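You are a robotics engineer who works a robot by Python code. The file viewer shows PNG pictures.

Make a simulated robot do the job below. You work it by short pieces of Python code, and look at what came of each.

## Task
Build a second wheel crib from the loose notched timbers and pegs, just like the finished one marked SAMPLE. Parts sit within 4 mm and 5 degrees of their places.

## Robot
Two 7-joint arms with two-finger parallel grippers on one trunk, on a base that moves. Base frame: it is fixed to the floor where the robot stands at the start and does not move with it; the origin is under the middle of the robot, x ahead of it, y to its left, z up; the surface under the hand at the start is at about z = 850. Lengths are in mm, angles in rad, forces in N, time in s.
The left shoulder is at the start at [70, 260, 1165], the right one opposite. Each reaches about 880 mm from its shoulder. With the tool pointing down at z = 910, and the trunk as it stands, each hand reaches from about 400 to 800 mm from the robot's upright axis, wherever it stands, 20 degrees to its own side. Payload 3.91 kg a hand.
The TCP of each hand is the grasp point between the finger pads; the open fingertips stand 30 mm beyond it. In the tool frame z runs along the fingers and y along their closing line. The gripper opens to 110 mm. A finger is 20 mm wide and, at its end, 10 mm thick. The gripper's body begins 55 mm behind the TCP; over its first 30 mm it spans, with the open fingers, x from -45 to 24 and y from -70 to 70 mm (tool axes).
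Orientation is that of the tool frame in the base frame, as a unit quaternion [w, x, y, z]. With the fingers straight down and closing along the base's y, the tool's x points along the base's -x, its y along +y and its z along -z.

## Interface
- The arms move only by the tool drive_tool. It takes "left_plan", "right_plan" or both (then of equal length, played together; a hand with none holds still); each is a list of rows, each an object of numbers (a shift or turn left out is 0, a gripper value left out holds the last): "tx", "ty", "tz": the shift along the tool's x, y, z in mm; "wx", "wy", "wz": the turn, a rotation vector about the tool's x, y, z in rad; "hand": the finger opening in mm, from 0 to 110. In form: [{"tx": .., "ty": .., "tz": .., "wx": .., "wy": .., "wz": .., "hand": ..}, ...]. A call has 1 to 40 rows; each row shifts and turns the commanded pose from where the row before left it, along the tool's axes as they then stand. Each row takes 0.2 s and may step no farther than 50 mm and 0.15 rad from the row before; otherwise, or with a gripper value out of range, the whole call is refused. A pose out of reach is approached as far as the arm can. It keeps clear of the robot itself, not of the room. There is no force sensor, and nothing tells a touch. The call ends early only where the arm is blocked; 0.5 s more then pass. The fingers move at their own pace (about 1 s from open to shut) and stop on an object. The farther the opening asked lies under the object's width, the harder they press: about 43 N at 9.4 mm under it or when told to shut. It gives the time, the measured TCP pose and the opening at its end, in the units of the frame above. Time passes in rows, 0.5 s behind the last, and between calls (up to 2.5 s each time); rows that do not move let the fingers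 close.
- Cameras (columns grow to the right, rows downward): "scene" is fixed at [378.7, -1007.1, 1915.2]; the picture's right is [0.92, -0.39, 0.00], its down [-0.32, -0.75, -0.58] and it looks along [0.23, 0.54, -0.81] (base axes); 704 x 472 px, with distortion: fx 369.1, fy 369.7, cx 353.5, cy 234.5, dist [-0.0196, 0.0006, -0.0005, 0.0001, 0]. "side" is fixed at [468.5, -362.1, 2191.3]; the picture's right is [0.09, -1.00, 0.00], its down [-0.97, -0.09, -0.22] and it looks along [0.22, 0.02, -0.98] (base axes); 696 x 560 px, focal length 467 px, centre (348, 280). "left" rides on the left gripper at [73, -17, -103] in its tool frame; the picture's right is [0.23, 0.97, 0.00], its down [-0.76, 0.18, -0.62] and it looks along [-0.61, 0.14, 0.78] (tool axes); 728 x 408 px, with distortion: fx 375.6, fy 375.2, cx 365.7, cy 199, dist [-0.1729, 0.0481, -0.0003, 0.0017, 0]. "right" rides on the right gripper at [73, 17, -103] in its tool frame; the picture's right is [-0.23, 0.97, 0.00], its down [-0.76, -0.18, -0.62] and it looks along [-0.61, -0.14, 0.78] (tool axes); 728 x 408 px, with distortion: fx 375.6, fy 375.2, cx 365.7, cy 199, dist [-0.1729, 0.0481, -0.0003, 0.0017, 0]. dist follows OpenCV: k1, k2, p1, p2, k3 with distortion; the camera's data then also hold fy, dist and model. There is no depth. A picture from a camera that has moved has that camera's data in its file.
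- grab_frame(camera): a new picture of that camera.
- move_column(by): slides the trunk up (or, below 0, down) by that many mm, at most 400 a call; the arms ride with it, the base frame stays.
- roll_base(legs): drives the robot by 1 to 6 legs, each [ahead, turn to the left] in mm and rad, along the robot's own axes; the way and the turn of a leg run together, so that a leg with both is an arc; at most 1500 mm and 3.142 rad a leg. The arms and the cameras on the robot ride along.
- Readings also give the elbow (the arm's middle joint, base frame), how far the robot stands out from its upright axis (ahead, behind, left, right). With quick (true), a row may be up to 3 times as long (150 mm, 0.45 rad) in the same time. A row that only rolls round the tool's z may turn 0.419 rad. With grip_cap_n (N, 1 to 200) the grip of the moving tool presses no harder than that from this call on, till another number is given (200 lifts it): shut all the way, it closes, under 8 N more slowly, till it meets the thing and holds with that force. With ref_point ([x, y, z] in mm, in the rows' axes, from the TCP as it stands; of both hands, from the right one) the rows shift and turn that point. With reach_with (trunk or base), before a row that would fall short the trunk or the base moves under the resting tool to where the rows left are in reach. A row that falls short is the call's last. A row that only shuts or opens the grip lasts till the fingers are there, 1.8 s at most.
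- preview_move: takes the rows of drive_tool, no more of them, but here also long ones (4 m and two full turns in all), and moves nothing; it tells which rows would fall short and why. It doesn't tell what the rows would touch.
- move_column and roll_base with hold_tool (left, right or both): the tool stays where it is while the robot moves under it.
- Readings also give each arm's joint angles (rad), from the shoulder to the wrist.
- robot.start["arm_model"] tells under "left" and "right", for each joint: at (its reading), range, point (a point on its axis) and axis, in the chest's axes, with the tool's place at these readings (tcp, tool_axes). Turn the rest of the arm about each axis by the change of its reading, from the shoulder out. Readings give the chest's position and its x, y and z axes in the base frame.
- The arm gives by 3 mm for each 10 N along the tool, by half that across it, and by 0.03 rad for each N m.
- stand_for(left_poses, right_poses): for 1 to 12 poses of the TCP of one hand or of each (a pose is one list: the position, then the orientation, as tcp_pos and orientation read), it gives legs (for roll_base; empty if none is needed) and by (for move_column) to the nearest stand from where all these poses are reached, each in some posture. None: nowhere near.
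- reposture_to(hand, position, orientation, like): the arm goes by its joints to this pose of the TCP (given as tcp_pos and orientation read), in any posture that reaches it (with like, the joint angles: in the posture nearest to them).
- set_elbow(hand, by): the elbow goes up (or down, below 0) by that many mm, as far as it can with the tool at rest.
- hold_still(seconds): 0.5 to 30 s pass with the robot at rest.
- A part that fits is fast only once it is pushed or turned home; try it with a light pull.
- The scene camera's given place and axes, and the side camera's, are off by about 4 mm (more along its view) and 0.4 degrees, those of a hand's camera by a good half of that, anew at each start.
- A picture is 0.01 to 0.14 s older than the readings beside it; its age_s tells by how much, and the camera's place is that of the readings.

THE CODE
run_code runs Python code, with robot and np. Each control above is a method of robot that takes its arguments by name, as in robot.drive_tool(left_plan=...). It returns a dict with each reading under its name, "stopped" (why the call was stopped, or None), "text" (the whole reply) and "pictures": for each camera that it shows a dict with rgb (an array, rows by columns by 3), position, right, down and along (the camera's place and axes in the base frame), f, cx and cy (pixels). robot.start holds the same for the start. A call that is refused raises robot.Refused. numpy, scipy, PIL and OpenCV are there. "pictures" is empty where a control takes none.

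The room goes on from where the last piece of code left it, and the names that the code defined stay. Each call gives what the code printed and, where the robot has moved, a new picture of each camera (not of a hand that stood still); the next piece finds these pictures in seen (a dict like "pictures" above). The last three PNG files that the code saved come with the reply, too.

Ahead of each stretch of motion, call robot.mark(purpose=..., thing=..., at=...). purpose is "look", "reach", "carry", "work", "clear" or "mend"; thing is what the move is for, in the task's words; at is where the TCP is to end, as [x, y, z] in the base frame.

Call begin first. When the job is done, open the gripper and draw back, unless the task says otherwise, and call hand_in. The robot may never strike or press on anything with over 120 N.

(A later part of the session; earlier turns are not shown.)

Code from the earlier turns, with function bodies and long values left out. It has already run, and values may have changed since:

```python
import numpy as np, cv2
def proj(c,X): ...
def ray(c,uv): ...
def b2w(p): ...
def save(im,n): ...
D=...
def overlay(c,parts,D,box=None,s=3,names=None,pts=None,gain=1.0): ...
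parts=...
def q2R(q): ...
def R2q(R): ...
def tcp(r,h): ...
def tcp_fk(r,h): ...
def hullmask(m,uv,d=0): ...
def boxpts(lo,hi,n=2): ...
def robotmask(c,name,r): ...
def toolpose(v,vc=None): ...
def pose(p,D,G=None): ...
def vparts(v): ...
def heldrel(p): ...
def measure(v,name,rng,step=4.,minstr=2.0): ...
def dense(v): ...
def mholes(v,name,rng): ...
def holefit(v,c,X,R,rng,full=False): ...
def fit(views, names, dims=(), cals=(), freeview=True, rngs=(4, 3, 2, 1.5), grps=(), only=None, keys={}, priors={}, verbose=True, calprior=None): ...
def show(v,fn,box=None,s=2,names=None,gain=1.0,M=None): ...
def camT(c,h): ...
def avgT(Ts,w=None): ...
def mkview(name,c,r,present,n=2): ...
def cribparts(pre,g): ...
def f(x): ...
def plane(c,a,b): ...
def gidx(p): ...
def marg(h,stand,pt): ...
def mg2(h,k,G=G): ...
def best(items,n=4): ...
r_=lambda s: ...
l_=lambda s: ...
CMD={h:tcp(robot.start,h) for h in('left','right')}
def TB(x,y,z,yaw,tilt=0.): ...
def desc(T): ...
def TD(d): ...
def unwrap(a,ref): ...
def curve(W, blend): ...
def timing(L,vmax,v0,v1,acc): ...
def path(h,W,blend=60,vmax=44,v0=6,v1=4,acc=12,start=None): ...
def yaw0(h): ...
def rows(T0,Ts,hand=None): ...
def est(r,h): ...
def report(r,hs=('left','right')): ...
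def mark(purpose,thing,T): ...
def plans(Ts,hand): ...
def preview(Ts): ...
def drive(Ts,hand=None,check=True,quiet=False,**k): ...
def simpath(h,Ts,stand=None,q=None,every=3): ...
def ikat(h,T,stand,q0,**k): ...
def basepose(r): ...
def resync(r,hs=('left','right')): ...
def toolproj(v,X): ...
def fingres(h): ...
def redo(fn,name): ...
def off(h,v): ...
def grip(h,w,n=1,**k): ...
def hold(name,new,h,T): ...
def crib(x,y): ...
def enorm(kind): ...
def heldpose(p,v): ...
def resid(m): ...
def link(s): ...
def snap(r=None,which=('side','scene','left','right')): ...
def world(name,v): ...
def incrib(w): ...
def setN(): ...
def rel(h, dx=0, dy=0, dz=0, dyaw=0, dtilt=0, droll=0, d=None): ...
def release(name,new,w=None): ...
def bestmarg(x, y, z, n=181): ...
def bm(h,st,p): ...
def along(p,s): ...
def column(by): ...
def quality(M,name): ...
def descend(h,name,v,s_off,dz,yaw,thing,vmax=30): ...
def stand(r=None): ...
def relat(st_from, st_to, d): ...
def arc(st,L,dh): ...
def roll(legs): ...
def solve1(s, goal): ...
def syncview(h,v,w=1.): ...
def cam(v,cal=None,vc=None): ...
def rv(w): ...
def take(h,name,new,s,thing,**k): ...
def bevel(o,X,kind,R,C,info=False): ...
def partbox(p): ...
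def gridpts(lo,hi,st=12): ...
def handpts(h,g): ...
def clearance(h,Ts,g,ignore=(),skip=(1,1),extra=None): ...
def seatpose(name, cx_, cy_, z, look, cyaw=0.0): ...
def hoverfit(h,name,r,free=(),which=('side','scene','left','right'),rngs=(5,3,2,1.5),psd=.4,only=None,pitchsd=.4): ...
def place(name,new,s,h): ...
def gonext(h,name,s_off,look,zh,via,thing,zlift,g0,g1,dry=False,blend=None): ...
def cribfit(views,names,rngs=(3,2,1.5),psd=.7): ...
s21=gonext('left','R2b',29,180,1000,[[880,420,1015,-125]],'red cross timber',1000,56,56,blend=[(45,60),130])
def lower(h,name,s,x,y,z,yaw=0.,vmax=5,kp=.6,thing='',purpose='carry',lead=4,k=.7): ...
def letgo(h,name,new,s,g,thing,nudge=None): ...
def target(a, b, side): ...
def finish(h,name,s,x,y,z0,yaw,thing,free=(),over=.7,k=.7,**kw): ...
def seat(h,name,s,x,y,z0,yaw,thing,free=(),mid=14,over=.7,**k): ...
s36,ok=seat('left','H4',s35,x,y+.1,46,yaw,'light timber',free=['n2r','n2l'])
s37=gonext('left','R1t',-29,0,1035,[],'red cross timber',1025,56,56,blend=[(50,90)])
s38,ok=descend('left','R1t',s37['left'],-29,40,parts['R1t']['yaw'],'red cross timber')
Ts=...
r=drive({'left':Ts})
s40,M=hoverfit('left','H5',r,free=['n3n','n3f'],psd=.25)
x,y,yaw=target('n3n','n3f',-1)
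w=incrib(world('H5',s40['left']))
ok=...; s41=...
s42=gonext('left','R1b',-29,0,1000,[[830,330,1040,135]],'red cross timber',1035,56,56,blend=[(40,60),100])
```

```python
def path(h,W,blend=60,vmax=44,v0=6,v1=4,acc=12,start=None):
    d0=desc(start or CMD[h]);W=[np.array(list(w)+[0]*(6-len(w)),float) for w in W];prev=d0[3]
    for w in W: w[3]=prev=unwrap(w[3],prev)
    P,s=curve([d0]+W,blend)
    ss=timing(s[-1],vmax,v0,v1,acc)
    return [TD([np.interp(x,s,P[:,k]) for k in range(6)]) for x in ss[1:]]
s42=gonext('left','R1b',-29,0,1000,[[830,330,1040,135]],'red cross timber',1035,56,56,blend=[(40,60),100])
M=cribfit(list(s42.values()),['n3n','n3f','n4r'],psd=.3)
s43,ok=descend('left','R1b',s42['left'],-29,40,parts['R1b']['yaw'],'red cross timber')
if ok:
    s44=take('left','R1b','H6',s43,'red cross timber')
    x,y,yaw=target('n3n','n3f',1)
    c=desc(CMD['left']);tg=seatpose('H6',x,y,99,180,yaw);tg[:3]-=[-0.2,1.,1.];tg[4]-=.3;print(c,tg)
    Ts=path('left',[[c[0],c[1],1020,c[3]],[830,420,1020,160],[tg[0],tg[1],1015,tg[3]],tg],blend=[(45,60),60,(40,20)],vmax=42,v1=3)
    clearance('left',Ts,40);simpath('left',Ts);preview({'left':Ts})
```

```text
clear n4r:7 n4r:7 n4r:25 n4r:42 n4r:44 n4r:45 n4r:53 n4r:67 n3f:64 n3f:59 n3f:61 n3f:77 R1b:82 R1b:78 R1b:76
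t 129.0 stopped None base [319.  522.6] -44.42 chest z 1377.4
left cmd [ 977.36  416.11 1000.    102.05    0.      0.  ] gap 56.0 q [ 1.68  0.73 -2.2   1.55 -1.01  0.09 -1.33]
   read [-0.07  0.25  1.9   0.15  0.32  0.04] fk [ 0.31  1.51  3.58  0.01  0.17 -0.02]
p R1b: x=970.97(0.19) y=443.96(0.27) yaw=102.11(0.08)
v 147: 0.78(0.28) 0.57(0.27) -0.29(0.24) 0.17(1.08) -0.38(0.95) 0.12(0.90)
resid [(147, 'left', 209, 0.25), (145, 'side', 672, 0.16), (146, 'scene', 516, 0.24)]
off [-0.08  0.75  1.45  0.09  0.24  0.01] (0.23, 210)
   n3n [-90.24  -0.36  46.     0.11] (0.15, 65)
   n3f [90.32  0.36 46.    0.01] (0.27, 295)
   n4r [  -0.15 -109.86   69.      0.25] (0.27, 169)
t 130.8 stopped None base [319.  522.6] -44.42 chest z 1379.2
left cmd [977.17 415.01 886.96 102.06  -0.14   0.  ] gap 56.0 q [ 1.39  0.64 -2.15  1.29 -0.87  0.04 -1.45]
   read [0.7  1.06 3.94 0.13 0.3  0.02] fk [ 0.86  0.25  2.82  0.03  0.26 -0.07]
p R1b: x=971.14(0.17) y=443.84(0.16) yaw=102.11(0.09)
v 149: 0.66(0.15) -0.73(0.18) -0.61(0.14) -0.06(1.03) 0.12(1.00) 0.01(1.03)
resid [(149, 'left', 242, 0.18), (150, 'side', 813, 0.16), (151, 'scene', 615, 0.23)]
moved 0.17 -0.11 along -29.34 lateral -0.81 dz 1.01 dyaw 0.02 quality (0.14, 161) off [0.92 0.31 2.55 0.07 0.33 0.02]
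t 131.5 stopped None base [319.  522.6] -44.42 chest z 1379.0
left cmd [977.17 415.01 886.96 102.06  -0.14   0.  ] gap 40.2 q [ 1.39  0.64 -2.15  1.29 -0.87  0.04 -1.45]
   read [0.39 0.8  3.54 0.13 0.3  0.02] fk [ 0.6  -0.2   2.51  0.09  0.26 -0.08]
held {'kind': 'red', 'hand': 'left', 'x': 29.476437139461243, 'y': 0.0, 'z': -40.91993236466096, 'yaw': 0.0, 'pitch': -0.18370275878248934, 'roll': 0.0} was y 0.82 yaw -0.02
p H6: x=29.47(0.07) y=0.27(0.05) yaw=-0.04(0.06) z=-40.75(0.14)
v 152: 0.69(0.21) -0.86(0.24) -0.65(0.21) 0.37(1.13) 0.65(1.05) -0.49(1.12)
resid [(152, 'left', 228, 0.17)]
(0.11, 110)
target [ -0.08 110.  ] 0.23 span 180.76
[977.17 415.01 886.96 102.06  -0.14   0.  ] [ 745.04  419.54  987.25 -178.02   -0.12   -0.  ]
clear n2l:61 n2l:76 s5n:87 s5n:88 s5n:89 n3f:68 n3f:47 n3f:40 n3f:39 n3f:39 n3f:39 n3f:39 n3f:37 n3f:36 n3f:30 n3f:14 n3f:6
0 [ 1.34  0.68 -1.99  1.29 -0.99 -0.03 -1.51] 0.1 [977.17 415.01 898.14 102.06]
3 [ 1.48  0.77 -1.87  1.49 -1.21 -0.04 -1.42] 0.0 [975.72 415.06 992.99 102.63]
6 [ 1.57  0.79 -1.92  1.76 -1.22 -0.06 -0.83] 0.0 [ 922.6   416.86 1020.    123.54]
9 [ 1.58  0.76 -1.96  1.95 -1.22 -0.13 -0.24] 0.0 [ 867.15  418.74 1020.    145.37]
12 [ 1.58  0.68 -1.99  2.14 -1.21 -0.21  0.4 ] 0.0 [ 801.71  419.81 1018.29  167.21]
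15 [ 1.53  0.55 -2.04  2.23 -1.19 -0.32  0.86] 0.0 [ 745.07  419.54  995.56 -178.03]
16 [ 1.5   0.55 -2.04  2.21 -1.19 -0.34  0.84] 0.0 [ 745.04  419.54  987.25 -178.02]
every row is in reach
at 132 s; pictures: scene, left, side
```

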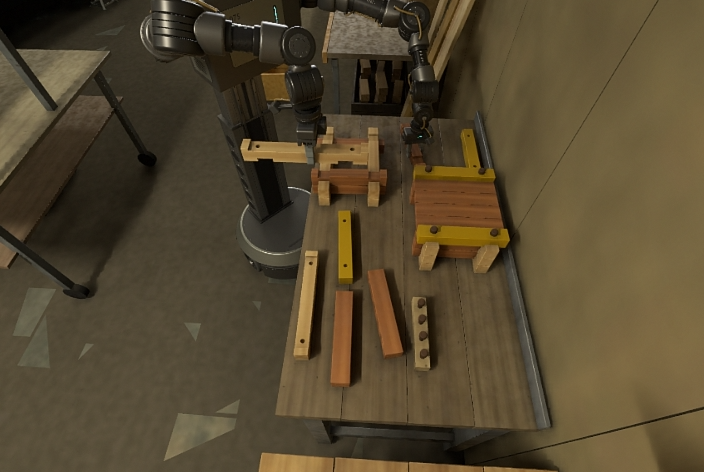

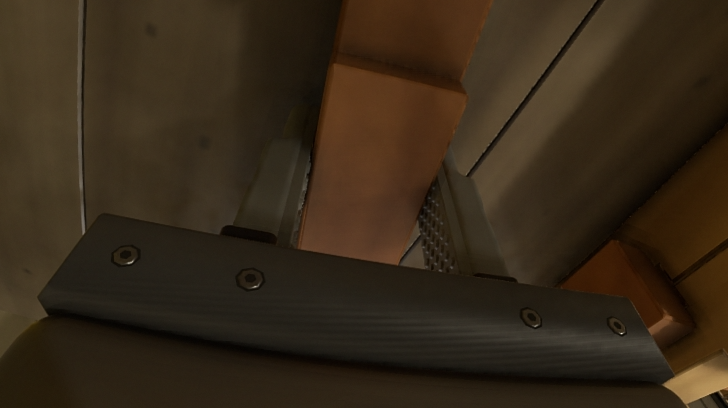

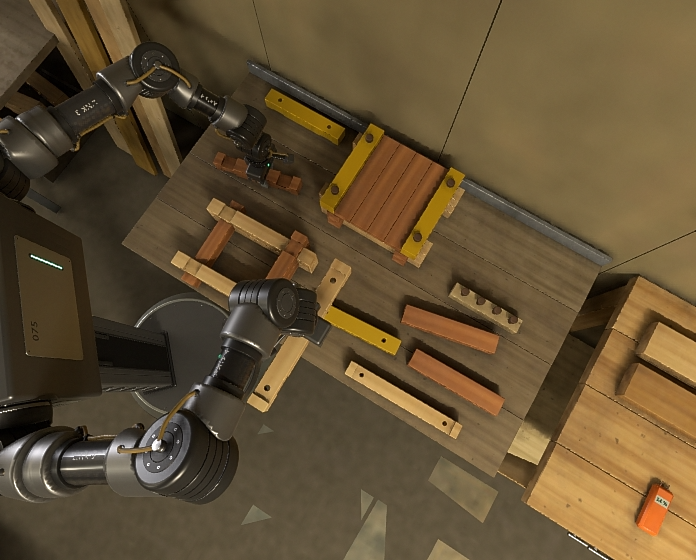

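```python
mark('carry','red cross timber',Ts[-1])
r=drive({'left':Ts})
s45,M=hoverfit('left','H6',r,free=['n3n','n3f','n4r'],psd=.25)
x,y,yaw=target('n3n','n3f',1);w=incrib(world('H6',s45['left']))
if max(abs(w[0]-x),abs(w[1]-y))<2.5 and quality(M,'H6')[0]<.5 and quality(M,'n3f')[0]<.5:
    s46,ok=seat('left','H6',s45,x,y,69,yaw*.8,'red cross timber',free=['n3n','n3f'])
    show(s46['left'],'a.png',(0,0,728,340));show(s46['right'],'b.png',(440,0,728,160),5)
```

```text
t 135.4 stopped None base [319.  522.6] -44.42 chest z 1378.4
left cmd [ 745.04  419.54  987.25 -178.02   -0.12   -0.  ] gap 40.2 q [ 1.51  0.55 -2.04  2.21 -1.18 -0.33  0.84]
   read [-1.35  0.82  1.95 -0.11 -0.04  0.2 ] fk [-0.6   2.16  0.94 -0.09 -0.15  0.17]
p H6: x=29.97(0.07) y=0.20(0.04) z=-40.53(0.15) yaw=-0.04(0.04) pitch=-0.25(0.13)
p n3n: dx=-0.24(0.15) dy=-0.36(0.20) yaw=90.14(0.05)
p n3f: dx=0.15(0.11) dy=0.38(0.15) yaw=90.03(0.04)
p n4r: dx=-0.11(0.13) dy=0.03(0.12) yaw=0.22(0.05)
v 155: 1.20(0.16) 0.42(0.17) -0.51(0.20) -0.70(1.04) -0.67(0.99) 0.97(0.68)
v 156: 0.51(0.14) 0.37(0.15) -0.60(0.13) -1.44(0.36) 0.49(0.36) -0.13(0.21)
resid [(153, 'side', 779, 0.16), (154, 'scene', 620, 0.25), (155, 'left', 280, 0.11), (156, 'right', 890, 0.25)]
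held in crib [ -1.3  110.89  98.99   0.17  -0.37  -0.16] (0.16, 210) off [-0.68  1.67  0.58 -0.06  0.    0.16]
   n3n [-90.24  -0.36   0.14] (0.14, 30)
   n3f [90.15  0.38  0.03] (0.13, 229)
   n4r [  -0.11 -109.97    0.22] (0.33, 216)
target [ -0.21 110.01] 0.23 span 180.61
t 136.6 stopped None base [319.  522.6] -44.42 chest z 1378.4
left cmd [ 745.65  419.07  971.26 -178.01    0.11   -0.  ] gap 40.2 q [ 1.47  0.55 -2.05  2.18 -1.17 -0.37  0.81]
   read [ 0.31  0.5   1.54 -0.12  0.01  0.02] fk [ 0.22  1.19  1.09 -0.03  0.04 -0.02]
p H6: x=29.95(0.06) y=0.19(0.04) z=-40.42(0.14) yaw=-0.03(0.04) pitch=-0.25(0.14)
p n3n: dx=-0.26(0.11) dy=-0.34(0.13) yaw=90.15(0.03)
p n3f: dx=0.19(0.09) dy=0.37(0.09) yaw=90.04(0.03)
v 159: 0.18(0.12) 0.25(0.10) -1.13(0.18) 0.04(0.97) -1.38(0.93) 1.32(0.59)
v 160: 0.31(0.14) 0.12(0.16) -0.72(0.12) -1.12(0.37) 0.41(0.37) -0.09(0.21)
resid [(157, 'side', 776, 0.17), (158, 'scene', 604, 0.26), (159, 'left', 283, 0.16), (160, 'right', 843, 0.25)]
held in crib [ -0.54 108.65  83.07   0.22  -0.04  -0.03] (0.25, 201) off [-0.73  0.01  0.72 -0.03  0.1   0.03]
   n3n [-90.26  -0.34   0.15] (0.15, 32)
   n3f [90.19  0.37  0.04] (0.14, 229)
t 138.0 stopped None base [319.  522.6] -44.42 chest z 1378.4
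left cmd [ 745.81  419.9   956.48 -178.04    0.12   -0.  ] gap 40.2 q [ 1.44  0.55 -2.06  2.15 -1.15 -0.39  0.78]
   read [-0.06  0.57  2.52 -0.09 -0.01  0.02] fk [ 0.4   2.37  2.17 -0.06 -0.05 -0.03]
p H6: x=29.98(0.06) y=0.20(0.04) z=-40.51(0.14) yaw=-0.04(0.04) pitch=-0.23(0.14)
p n3n: dx=-0.15(0.15) dy=-0.27(0.20) yaw=90.12(0.05)
p n3f: dx=0.23(0.11) dy=0.34(0.13) yaw=90.02(0.04)
v 163: 0.17(0.15) -0.10(0.14) -0.47(0.17) 0.40(1.02) 0.06(0.93) 0.97(0.69)
v 164: 0.26(0.14) -0.06(0.16) -0.59(0.13) -0.78(0.37) 0.22(0.38) 0.16(0.21)
resid [(161, 'side', 776, 0.17), (162, 'scene', 604, 0.25), (163, 'left', 282, 0.14), (164, 'right', 815, 0.24)]
held in crib [  0.21 110.13  69.07   0.21  -0.08  -0.03] (0.19, 186) off [-0.12  0.7   1.55 -0.    0.04  0.03]
   n3n [-90.15  -0.27   0.12] (0.16, 30)
   n3f [90.23  0.34  0.02] (0.16, 223)
seated True
at 138 s; pictures: scene, left, side, a.png, b.png
```

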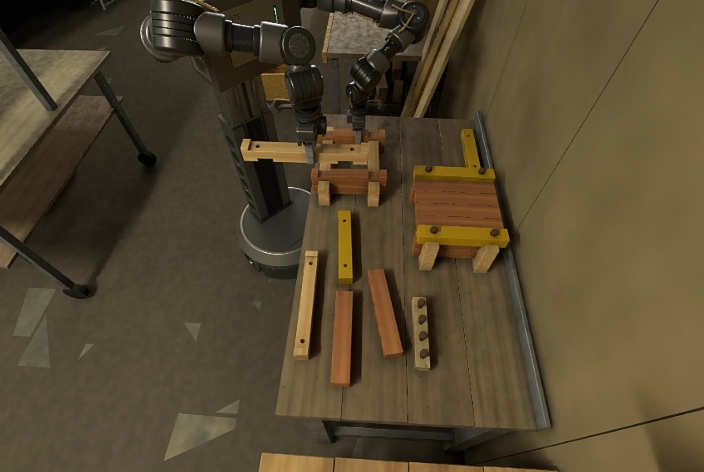

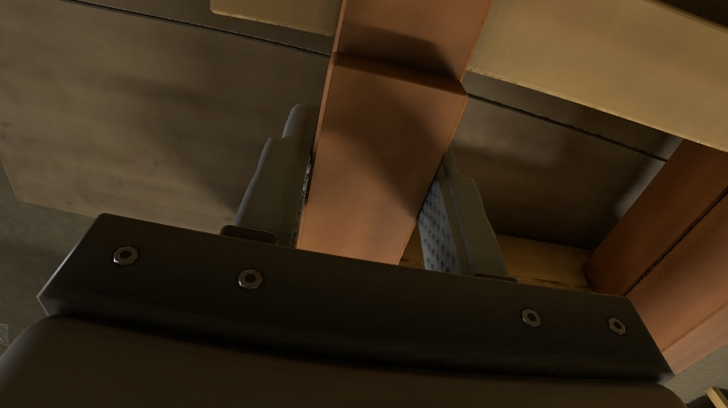

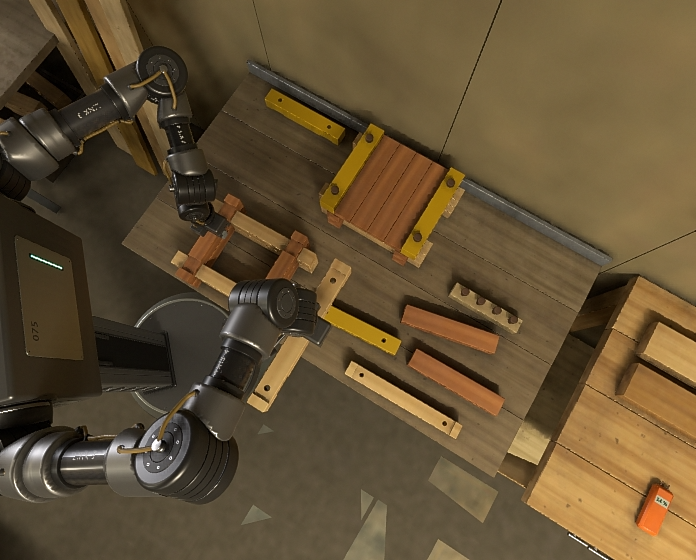

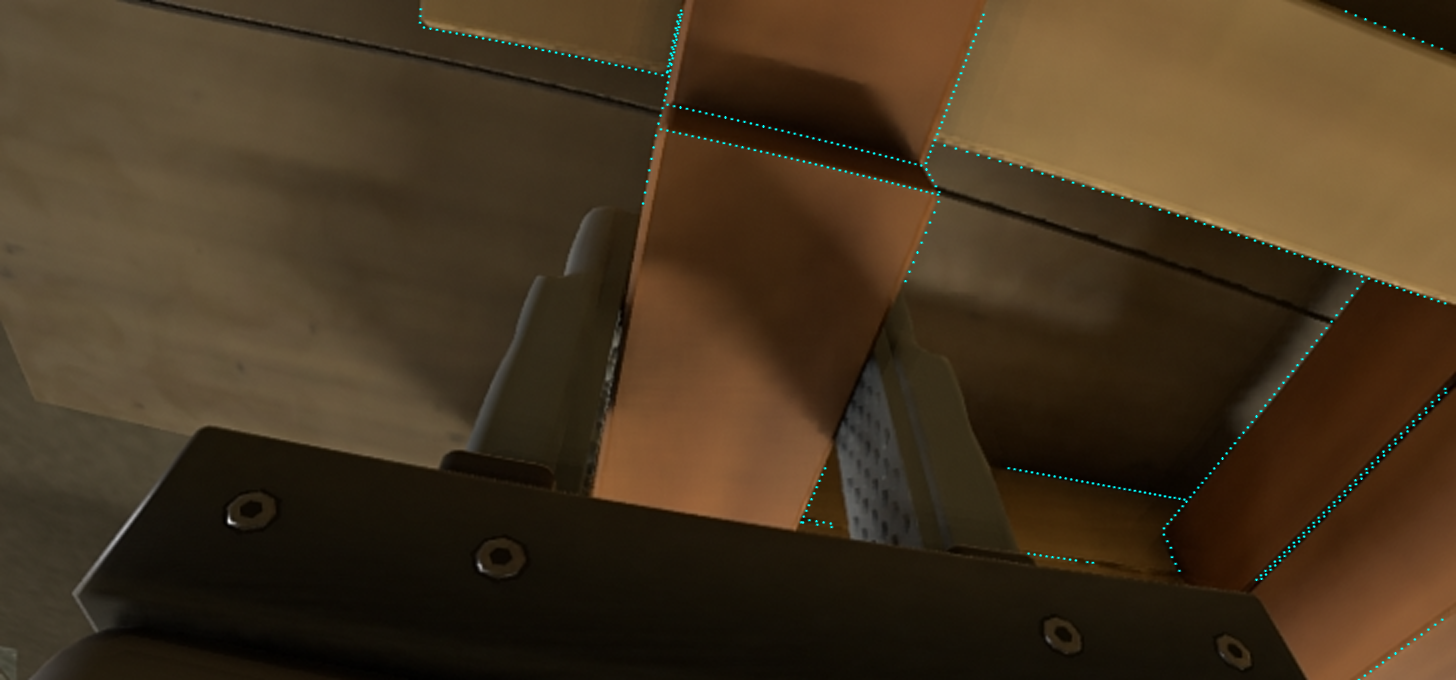

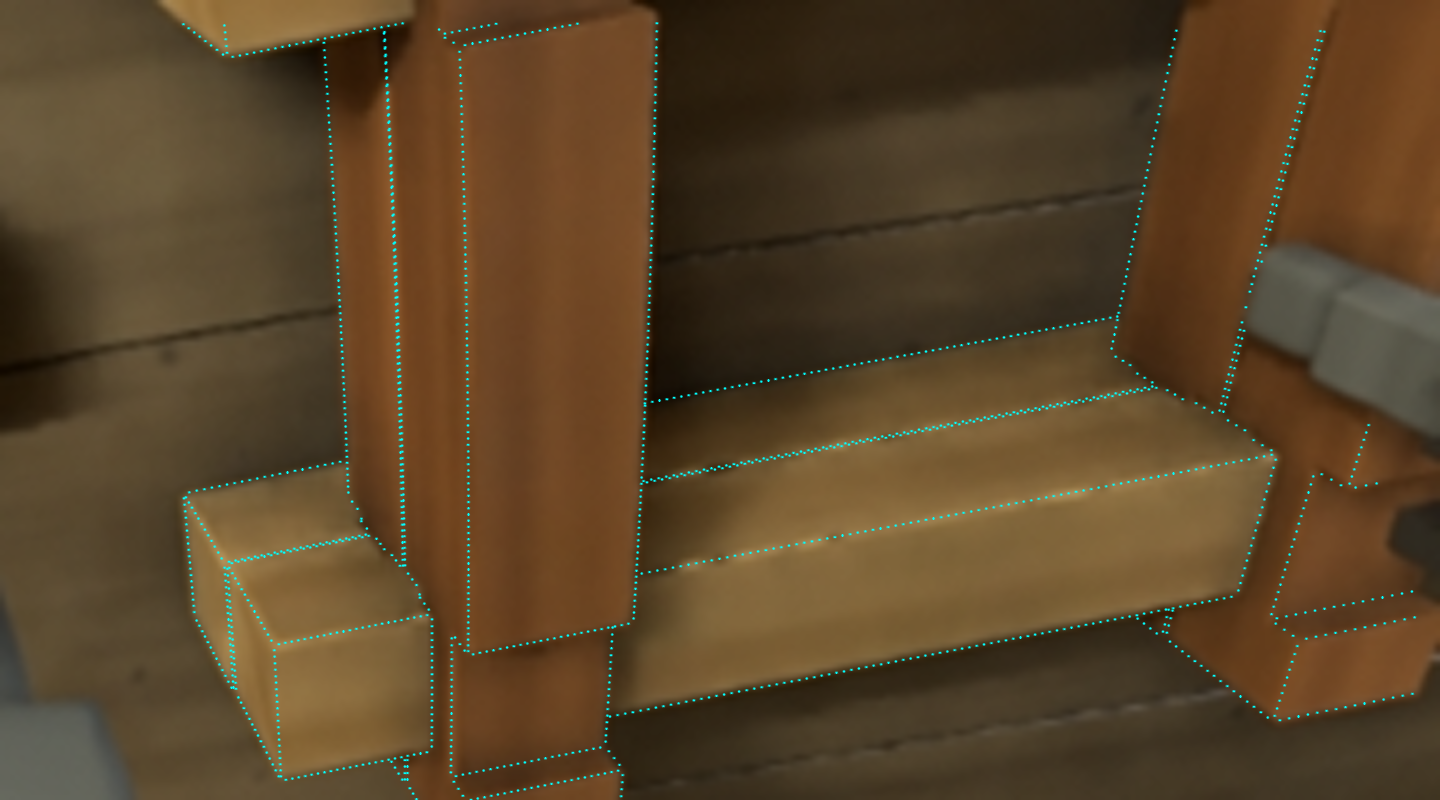

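```python
v=s46['left'];c_=cam(v);t_,R_=toolpose(v)
for uv in [(100,214),(627,293),(38,298),(675,378)]:
    d=R_.T@ray(c_,uv)[0];o=R_.T@(c_['position']-t_);print(uv,o+d*(24-o[0])/d[0])
s0=stand();print(s0)
legd=lambda s:np.hypot(620-s[0],max(abs(s[1]-625)-26,0))
res=[]
for a in range(0,-50,-5):
  for L in range(0,260,20):
    for dh in range(-20,50,5):
        if L==0 and dh: continue
        s1_=arc(s0,0,a);dmin=min(legd(arc(s1_,L*t,dh*t)) for t in np.linspace(0,1,8));e=arc(s1_,L,dh)
        if dmin<304 or e[0]+130*np.cos(np.radians(e[2]))+165*abs(np.sin(np.radians(e[2])))>620: continue
        for cz in (1260,1320,1380):
            st_=[np.array([x]) for x in (e[0],e[1],e[2],cz)]
            m=min(marg('left',st_,(1209,472,z))[0] for z in (885,1000))
            res.append((round(m),cz,a,L,dh,np.round(e[:3])))
for cz in (1260,1320,1380):
    for x in sorted([r_ for r_ in res if r_[1]==cz],key=lambda x:-x[0])[:5]: print(x,[round(bm('left',tuple(x[5])+(cz,),(1209,472,z))[0],2) for z in (885,1000)])
G2=np.meshgrid(np.arange(260,461,20),np.arange(240,441,20),np.arange(-25,21,2.5),np.arange(1290,1411,30),indexing='ij');G2=[g.ravel().astype(float) for g in G2]
OC=dict(B1=(621,-263,886),P1=(736,-364,882),P2=(855,-281,882),Y1=(723,-50,900),bn=(629,306,978),bf=(808,326,978),pl=(716,389,1005),pr=(722,190,1005),cr=(723,182,1025))
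mm={k:np.minimum(marg('right',G2,p),marg('right',G2,(p[0],p[1],p[2]+(140 if k[0].isupper() else 60)))) for k,p in OC.items()}
mm['cl']=np.minimum(marg('left',G2,(760,438,1010)),marg('left',G2,(760,438,1070)))
m=np.min(list(mm.values()),0)
for j in np.argsort(-m)[:10]: print([g[j] for g in G2],round(m[j]),{k:int(x[j]) for k,x in mm.items()})
```

```text
(100, 214) [ 24.   -53.93 -56.51]
(627, 293) [ 24.    54.21 -54.95]
(38, 298) [ 24.   -53.71 -74.63]
(675, 378) [ 24.    53.52 -75.05]
[ 321.91  522.44  -44.37 1378.4 ]
(58, 1260, -30, 160, 30, array([402., 386., -44.])) [np.float64(0.39), np.float64(0.43)]
(56, 1260, -35, 180, 40, array([412., 371., -39.])) [np.float64(0.39), np.float64(0.39)]
(55, 1260, -40, 180, 40, array([398., 363., -44.])) [np.float64(0.39), np.float64(0.42)]
(55, 1260, -40, 200, 45, array([414., 351., -39.])) [np.float64(0.37), np.float64(0.42)]
(54, 1260, -35, 180, 35, array([405., 366., -44.])) [np.float64(0.4), np.float64(0.43)]
(61, 1320, -35, 200, 30, array([407., 344., -49.])) [np.float64(0.51), np.float64(0.46)]
(60, 1320, -30, 180, 25, array([406., 365., -49.])) [np.float64(0.49), np.float64(0.45)]
(54, 1320, -40, 220, 35, array([407., 323., -49.])) [np.float64(0.5), np.float64(0.45)]
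(53, 1320, -35, 180, 30, array([399., 362., -49.])) [np.float64(0.5), np.float64(0.42)]
(53, 1320, -40, 200, 35, array([399., 341., -49.])) [np.float64(0.51), np.float64(0.43)]
(51, 1380, -35, 220, 25, array([408., 322., -54.])) [np.float64(0.6), np.float64(0.43)]
(48, 1380, -25, 160, 10, array([391., 378., -59.])) [np.float64(0.54), np.float64(0.42)]
(48, 1380, -30, 200, 20, array([408., 343., -54.])) [np.float64(0.59), np.float64(0.43)]
(46, 1380, -25, 180, 15, array([407., 364., -54.])) [np.float64(0.59), np.float64(0.43)]
(45, 1380, -40, 240, 30, array([405., 300., -54.])) [np.float64(0.56), np.float64(0.41)]
[np.float64(360.0), np.float64(380.0), np.float64(-12.5), np.float64(1320.0)] 22 {'B1': 24, 'P1': 24, 'P2': 21, 'Y1': 88, 'bn': 29, 'bf': 68, 'pl': 22, 'pr': 65, 'cr': 60, 'cl': 34}
[np.float64(280.0), np.float64(320.0), np.float64(-5.0), np.float64(1320.0)] 19 {'B1': 27, 'P1': 37, 'P2': 19, 'Y1': 111, 'bn': 70, 'bf': 33, 'pl': 18, 'pr': 121, 'cr': 115, 'cl': 113}
[np.float64(340.0), np.float64(380.0), np.float64(-12.5), np.float64(1290.0)] 17 {'B1': 16, 'P1': 17, 'P2': 17, 'Y1': 99, 'bn': 39, 'bf': 58, 'pl': 19, 'pr': 77, 'cr': 73, 'cl': 49}
[np.float64(300.0), np.float64(340.0), np.float64(-7.5), np.float64(1320.0)] 17 {'B1': 31, 'P1': 30, 'P2': 16, 'Y1': 108, 'bn': 67, 'bf': 40, 'pl': 17, 'pr': 108, 'cr': 103, 'cl': 93}
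[np.float64(340.0), np.float64(380.0), np.float64(-10.0), np.float64(1320.0)] 17 {'B1': 16, 'P1': 17, 'P2': 17, 'Y1': 97, 'bn': 37, 'bf': 77, 'pl': 35, 'pr': 71, 'cr': 68, 'cl': 62}
[np.float64(300.0), np.float64(280.0), np.float64(2.5), np.float64(1410.0)] 16 {'B1': 20, 'P1': 50, 'P2': 16, 'Y1': 87, 'bn': 66, 'bf': 54, 'pl': 19, 'pr': 109, 'cr': 99, 'cl': 136}
[np.float64(320.0), np.float64(300.0), np.float64(0.0), np.float64(1410.0)] 16 {'B1': 19, 'P1': 45, 'P2': 16, 'Y1': 83, 'bn': 62, 'bf': 63, 'pl': 21, 'pr': 94, 'cr': 86, 'cl': 114}
[np.float64(340.0), np.float64(360.0), np.float64(-10.0), np.float64(1320.0)] 16 {'B1': 18, 'P1': 34, 'P2': 26, 'Y1': 88, 'bn': 45, 'bf': 61, 'pl': 16, 'pr': 78, 'cr': 72, 'cl': 53}
[np.float64(280.0), np.float64(260.0), np.float64(5.0), np.float64(1410.0)] 16 {'B1': 20, 'P1': 54, 'P2': 16, 'Y1': 92, 'bn': 74, 'bf': 49, 'pl': 19, 'pr': 123, 'cr': 112, 'cl': 161}
[np.float64(380.0), np.float64(360.0), np.float64(-7.5), np.float64(1380.0)] 16 {'B1': 15, 'P1': 34, 'P2': 16, 'Y1': 66, 'bn': 29, 'bf': 87, 'pl': 19, 'pr': 46, 'cr': 38, 'cl': 47}
at 138 s; pictures: none, as the robot has not moved
```

```python
for st_ in [(380,360,-7.5),(370,370,-10),(375,345,-6),(360,340,-6),(385,350,-8)]:
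    for cz in (1340,1380):
        print(st_,cz,' '.join('%s %.2f/%.2f'%(k,bm('right',st_+(cz,),p)[0],bm('right',st_+(cz,),(p[0],p[1],p[2]+(140 if k[0].isupper() else 50)))[0]) for k,p in OC.items()),'cl %.2f'%bm('left',st_+(cz,),(760,438,1040))[0])
for hd in (-55,-60,-65): print(hd,[round(bm('left',(375,350,hd,1378),(1209,472,z))[0],2) for z in (885,1000,1080)])
```

```text
(380, 360, -7.5) 1340 B1 0.55/0.52 P1 0.53/0.45 P2 0.44/0.40 Y1 0.44/0.24 bn 0.22/0.14 bf 0.30/0.30 pl 0.16/0.15 pr 0.24/0.20 cr 0.21/0.19 cl 0.18
(380, 360, -7.5) 1380 B1 0.65/0.48 P1 0.51/0.41 P2 0.31/0.41 Y1 0.49/0.33 bn 0.26/0.21 bf 0.30/0.31 pl 0.15/0.14 pr 0.33/0.23 cr 0.28/-0.13 cl 0.27
(370, 370, -10) 1340 B1 0.53/0.49 P1 0.45/0.42 P2 0.21/0.37 Y1 0.44/0.29 bn 0.25/0.15 bf 0.29/0.30 pl 0.15/0.15 pr 0.32/0.25 cr 0.29/0.22 cl 0.21
(370, 370, -10) 1380 B1 0.62/0.46 P1 0.35/0.40 P2 0.04/0.35 Y1 0.51/0.35 bn 0.29/0.24 bf 0.26/0.28 pl 0.13/0.13 pr 0.40/0.31 cr 0.35/0.27 cl 0.28
(375, 345, -6) 1340 B1 0.57/0.50 P1 0.51/0.45 P2 0.48/0.41 Y1 0.46/0.24 bn 0.24/0.14 bf 0.31/0.31 pl 0.15/0.15 pr 0.26/0.20 cr 0.22/0.19 cl 0.23
(375, 345, -6) 1380 B1 0.64/0.46 P1 0.59/0.44 P2 0.41/0.41 Y1 0.50/0.30 bn 0.26/0.23 bf 0.28/0.29 pl 0.13/0.13 pr 0.33/0.24 cr 0.30/-0.13 cl 0.29
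(360, 340, -6) 1340 B1 0.57/0.50 P1 0.53/0.45 P2 0.47/0.41 Y1 0.45/0.28 bn 0.26/0.21 bf 0.28/0.28 pl 0.13/0.16 pr 0.32/0.25 cr 0.28/0.22 cl 0.27
(360, 340, -6) 1380 B1 0.67/0.45 P1 0.55/0.43 P2 0.33/0.40 Y1 0.51/0.33 bn 0.24/0.28 bf 0.28/0.29 pl 0.13/0.14 pr 0.38/0.30 cr 0.35/0.27 cl 0.32
(385, 350, -8) 1340 B1 0.53/0.50 P1 0.53/0.45 P2 0.47/0.40 Y1 0.44/0.23 bn 0.23/0.13 bf 0.27/0.28 pl 0.10/0.13 pr 0.25/0.19 cr 0.21/0.20 cl 0.19
(385, 350, -8) 1380 B1 0.65/0.46 P1 0.58/0.43 P2 0.38/0.40 Y1 0.51/0.29 bn 0.23/0.22 bf 0.27/0.27 pl 0.10/0.11 pr 0.33/0.24 cr 0.28/-0.13 cl 0.22
-55 [np.float64(0.36), np.float64(0.4), np.float64(0.46)]
-60 [np.float64(0.43), np.float64(0.4), np.float64(0.5)]
-65 [np.float64(0.51), np.float64(0.4), np.float64(0.57)]
at 138 s; pictures: none, as the robot has not moved
```

```python
letgo('left','H6','n4l',s46,58,'red cross timber')
c=desc(CMD['left'])
Ts=path('left',[[c[0],c[1],1030,c[3]],[900,640,1120,250]],blend=[(30,80)],vmax=45)
clearance('left',Ts,58);mark('reach','yellow curb',Ts[-1])
r=drive({'left':Ts});s47=snap(r)
M=cribfit(list(s47.values()),['n4l','n4r'],psd=.3)
s=stand();goal=np.array([368,342,-63.]);d=goal[:2]-s[:2];a=np.degrees(np.arctan2(d[1],d[0]));h1=2*a-goal[2];l2=solve1(arc(s,0,h1-s[2]),goal);print(h1-s[2],l2)
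mark('reach','yellow curb',TB(*relat(s,goal,desc(CMD['left']))[:4]))
r=roll([[0,h1-s[2]],l2])
s48=snap(r)
```

```text
t 138.6 stopped None base [319.  522.6] -44.42 chest z 1378.4
left cmd [ 745.81  419.9   956.48 -178.04    0.12   -0.  ] gap 57.6 q [ 1.44  0.55 -2.06  2.15 -1.15 -0.39  0.78]
   read [-0.23  1.16  1.92 -0.09 -0.01  0.02] fk [-0.26  1.14  2.08 -0.13  0.   -0.05]
clear n4l:8 n4l:8 n4l:29 n4l:49 n4l:61 n4l:74 n4l:94 n4l:119 n4l:148 n4l:180 n3f:204 n3f:217 n3f:222
t 141.7 stopped None base [319.  522.6] -44.42 chest z 1379.9
left cmd [ 900.  640. 1120. -110.    0.    0.] gap 57.6 q [ 2.25  1.43 -2.31  2.27 -1.46  0.03  1.23]
   read [-0.41  1.81  1.6  -0.06 -0.47  0.07] fk [-1.32  1.78  1.23 -0.14 -0.39 -0.09]
   n4l [  0.44 109.85  69.     0.17] (0.28, 125)
   n4r [  -0.09 -109.74   69.      0.22] (0.22, 165)
-43.85156936810427 [np.float64(188.16931704414847), np.float64(25.224434380007324)]
t 147.3 stopped stopped in leg 1: the robot was blocked (the scanner: something stands in the base's way); the commanded pose is now the measured one base [323.  521.9] -62.41 chest z 1379.9
left cmd [ 907.35  455.33 1121.9  -128.44    0.      0.  ] gap 57.6 q [ 2.25  1.42 -2.31  2.27 -1.46  0.03  1.23]
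   read [ 0.33 -0.27  0.2  -0.01 -0.25 -0.06] fk [-0.66  0.55 -0.39  0.03 -0.3  -0.15]
right cmd [ 459.    -52.63 1234.86  -17.35    0.      0.  ] gap 39.8 q [ 2.07  0.23 -2.08  1.52 -1.22  0.51  2.04]
   read [-0.03 -0.34  0.44  0.03  0.11  0.04] fk [ 0.06  0.67 -0.89 -0.05  0.11  0.1 ]
[629.0, 284.0, 706.0, 397.0] [ 323.54  522.18  -62.46 1379.9 ]
at 147 s; pictures: scene, right, left, side
```

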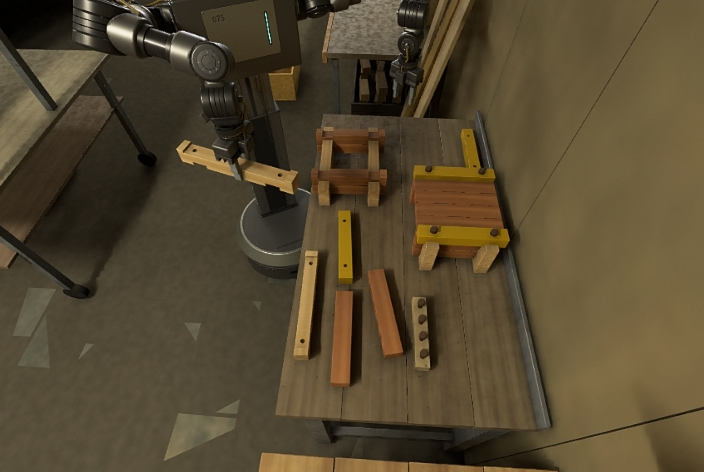

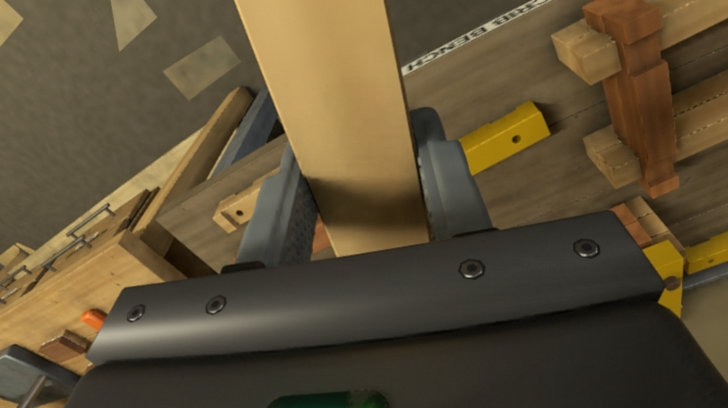

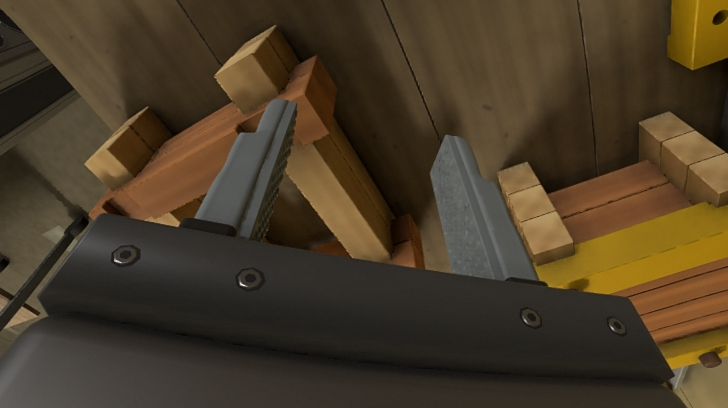

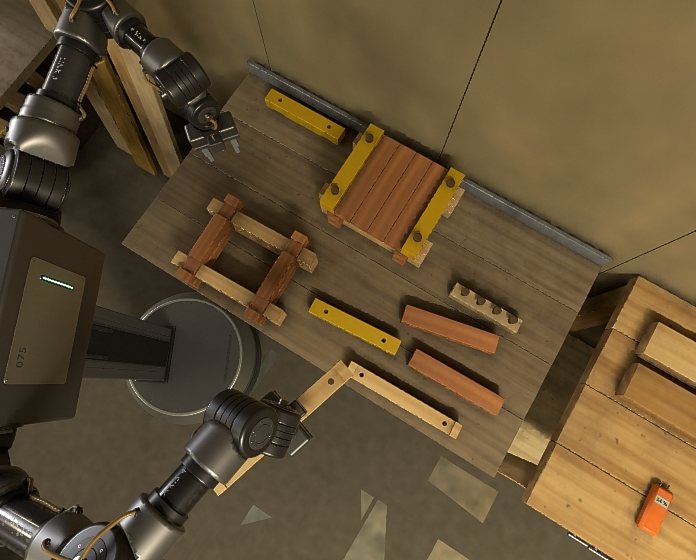

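```python
s=stand();s1_=arc(s,-75,0);goal=np.array([368,342,-57.]);d=goal[:2]-s1_[:2];a=np.degrees(np.arctan2(d[1],d[0]));h1=2*a-goal[2];s2_=arc(s1_,0,h1-s[2]);l2=solve1(s2_,goal)
print(s1_,h1,l2,[round(legd(arc(s2_,l2[0]*t,l2[1]*t))) for t in np.linspace(0,1,9)],[round(bm('left',tuple(goal)+(1379,),(1209,471,z))[0],2) for z in (900,1020)])
mark('mend','yellow curb',TB(*relat(s,goal,desc(CMD['left']))[:4]))
r=roll([[-75,0],[0,h1-s[2]],l2])
s48=snap(r)
```

```text
[ 288.85  588.68  -62.46 1379.9 ] -87.42245168432638 [np.float64(262.1300590677135), np.float64(30.422451684326376)] [331, 331, 333, 335, 338, 342, 347, 353, 360] [np.float64(0.38), np.float64(0.39)]
t 151.8 stopped None base [366.9 347.1] -56.96 chest z 1381.1
left cmd [ 953.52  336.8  1122.69 -122.85    0.      0.  ] gap 57.6 q [ 2.25  1.42 -2.3   2.27 -1.46  0.03  1.23]
   read [ 0.17 -0.27  0.01 -0.04 -0.25 -0.05] fk [-0.35  0.54 -0.03  0.08 -0.27 -0.04]
right cmd [ 556.5  -211.06 1235.38  -11.81    0.      0.  ] gap 39.8 q [ 2.07  0.23 -2.07  1.52 -1.22  0.51  2.04]
   read [-0.16  0.2  -0.08 -0.01  0.07  0.15] fk [ 0.33 -0.41  0.16  0.01  0.07  0.07]
[628.0, 284.0, 705.0, 397.0] [ 366.78  347.06  -56.96 1381.1 ]
at 152 s; pictures: scene, right, left, side
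```

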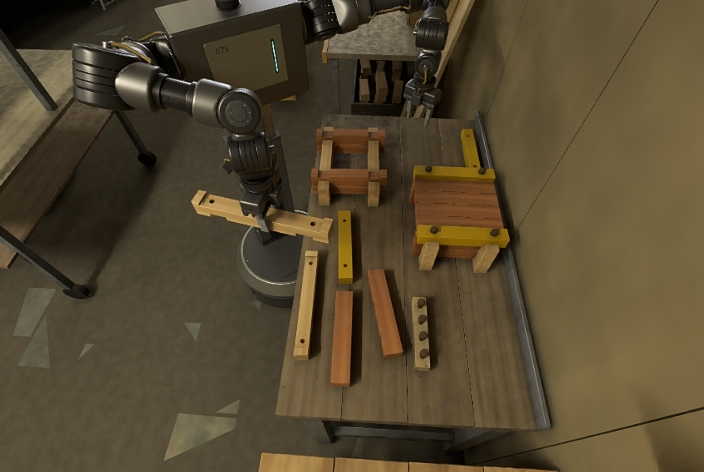

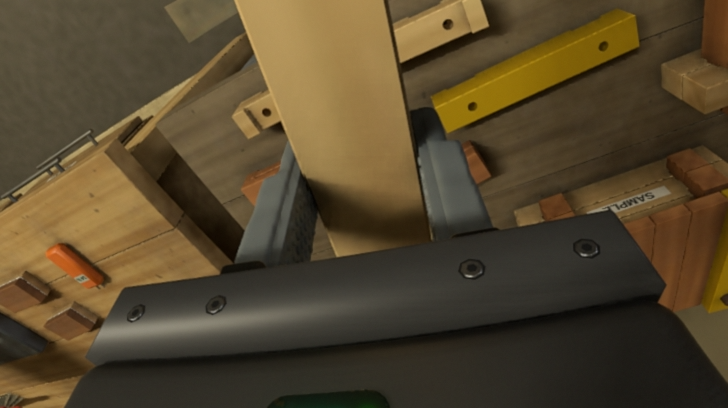

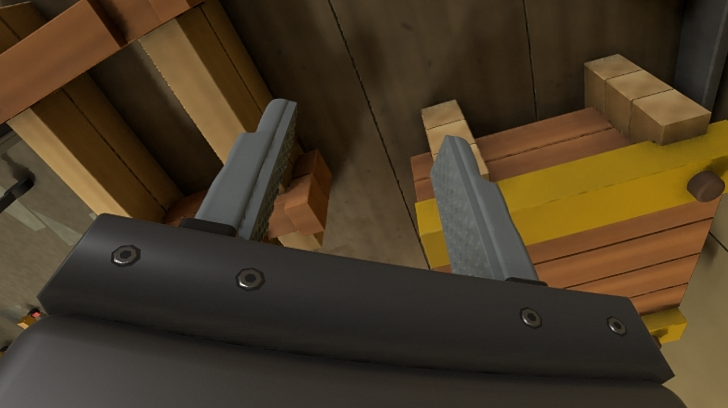

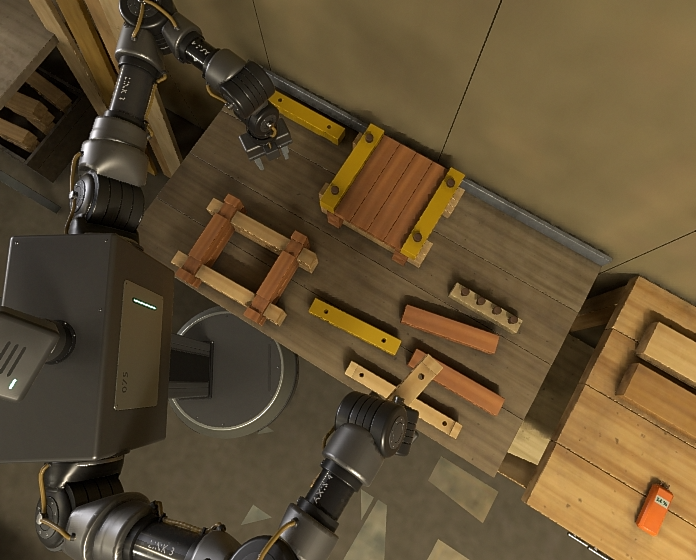

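```python
v=s21['scene'];c_=cam(v)
P_=np.concatenate([proj(c_,b2w(np.linspace([1134+dx,461,1000],[1134+dx,461,1300],13))) for dx in (0,55,77)])
a=overlay(c_,{},D,(420,0,520,140),7,pts=P_,gain=1.6)
v=s21['side'];c_=cam(v)
P_=np.concatenate([proj(c_,b2w(np.linspace([1134+dx,361,1190],[1134+dx,561,1190],9))) for dx in (0,55,77)])
b=overlay(c_,{},D,(200,0,320,140),7,pts=P_,gain=1.6);save(np.hstack([a,b]),'a.png')
p=parts['Y2'];gx,gy=along(p,44)
Ts=path('left',[[1150,450,1090,-98],[gx,gy,1005,-90]],blend=70,vmax=42)
clearance('left',Ts,60);simpath('left',Ts);preview({'left':Ts+[TB(gx,gy,950,-90),TB(gx,gy,900,-90)]})
```

```text
clear sCl:130 sCl:139 sCl:154 wall:167 wall:132 wall:98 wall:67 wall:40 wall:22 wall:11 wall:6
0 [ 2.37  1.42 -2.45  2.23 -1.44  0.03  1.21] 0.0 [ 963.14  342.34 1121.09 -121.64]
1 [ 2.44  1.45 -2.54  2.16 -1.44  0.03  1.15] 3.3 [ 982.14  353.29 1117.92 -119.23]
2 [ 2.42  1.47 -2.54  2.03 -1.44  0.02  1.07] 11.7 [1010.54  369.65 1113.2  -115.64]
3 [ 2.41  1.5  -2.54  1.87 -1.44  0.02  0.97] 15.9 [1044.86  389.43 1107.49 -111.3 ]
4 [ 2.4   1.51 -2.54  1.7  -1.44  0.03  0.87] 13.8 [1079.28  409.25 1101.76 -106.95]
5 [ 2.4   1.53 -2.54  1.55 -1.44  0.04  0.78] 4.2 [1113.51  428.6  1094.   -102.6 ]
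6 [ 1.96  1.51 -2.15  1.37 -1.39  0.06  0.7 ] 0.0 [1145.94  445.31 1077.58  -98.42]
9 [ 1.41  1.34 -1.86  0.9  -1.19  0.24  0.59] 0.0 [1203.94  468.78 1012.49  -90.7 ]
10 [ 1.35  1.31 -1.81  0.83 -1.19  0.26  0.57] 0.0 [1209.15  470.59 1005.    -90.  ]
left hand would fall short: row 3, 4, 5, 6, 7 (row 3: joint 3, 5 at its end (1 is at the shoulder); short by 21.0 mm and 0.035 rad; another posture of the arm reaches the last pose; with reach_with the robot looks for a place from which the rows are in reach)
at 152 s; pictures: scene, side, a.png
```

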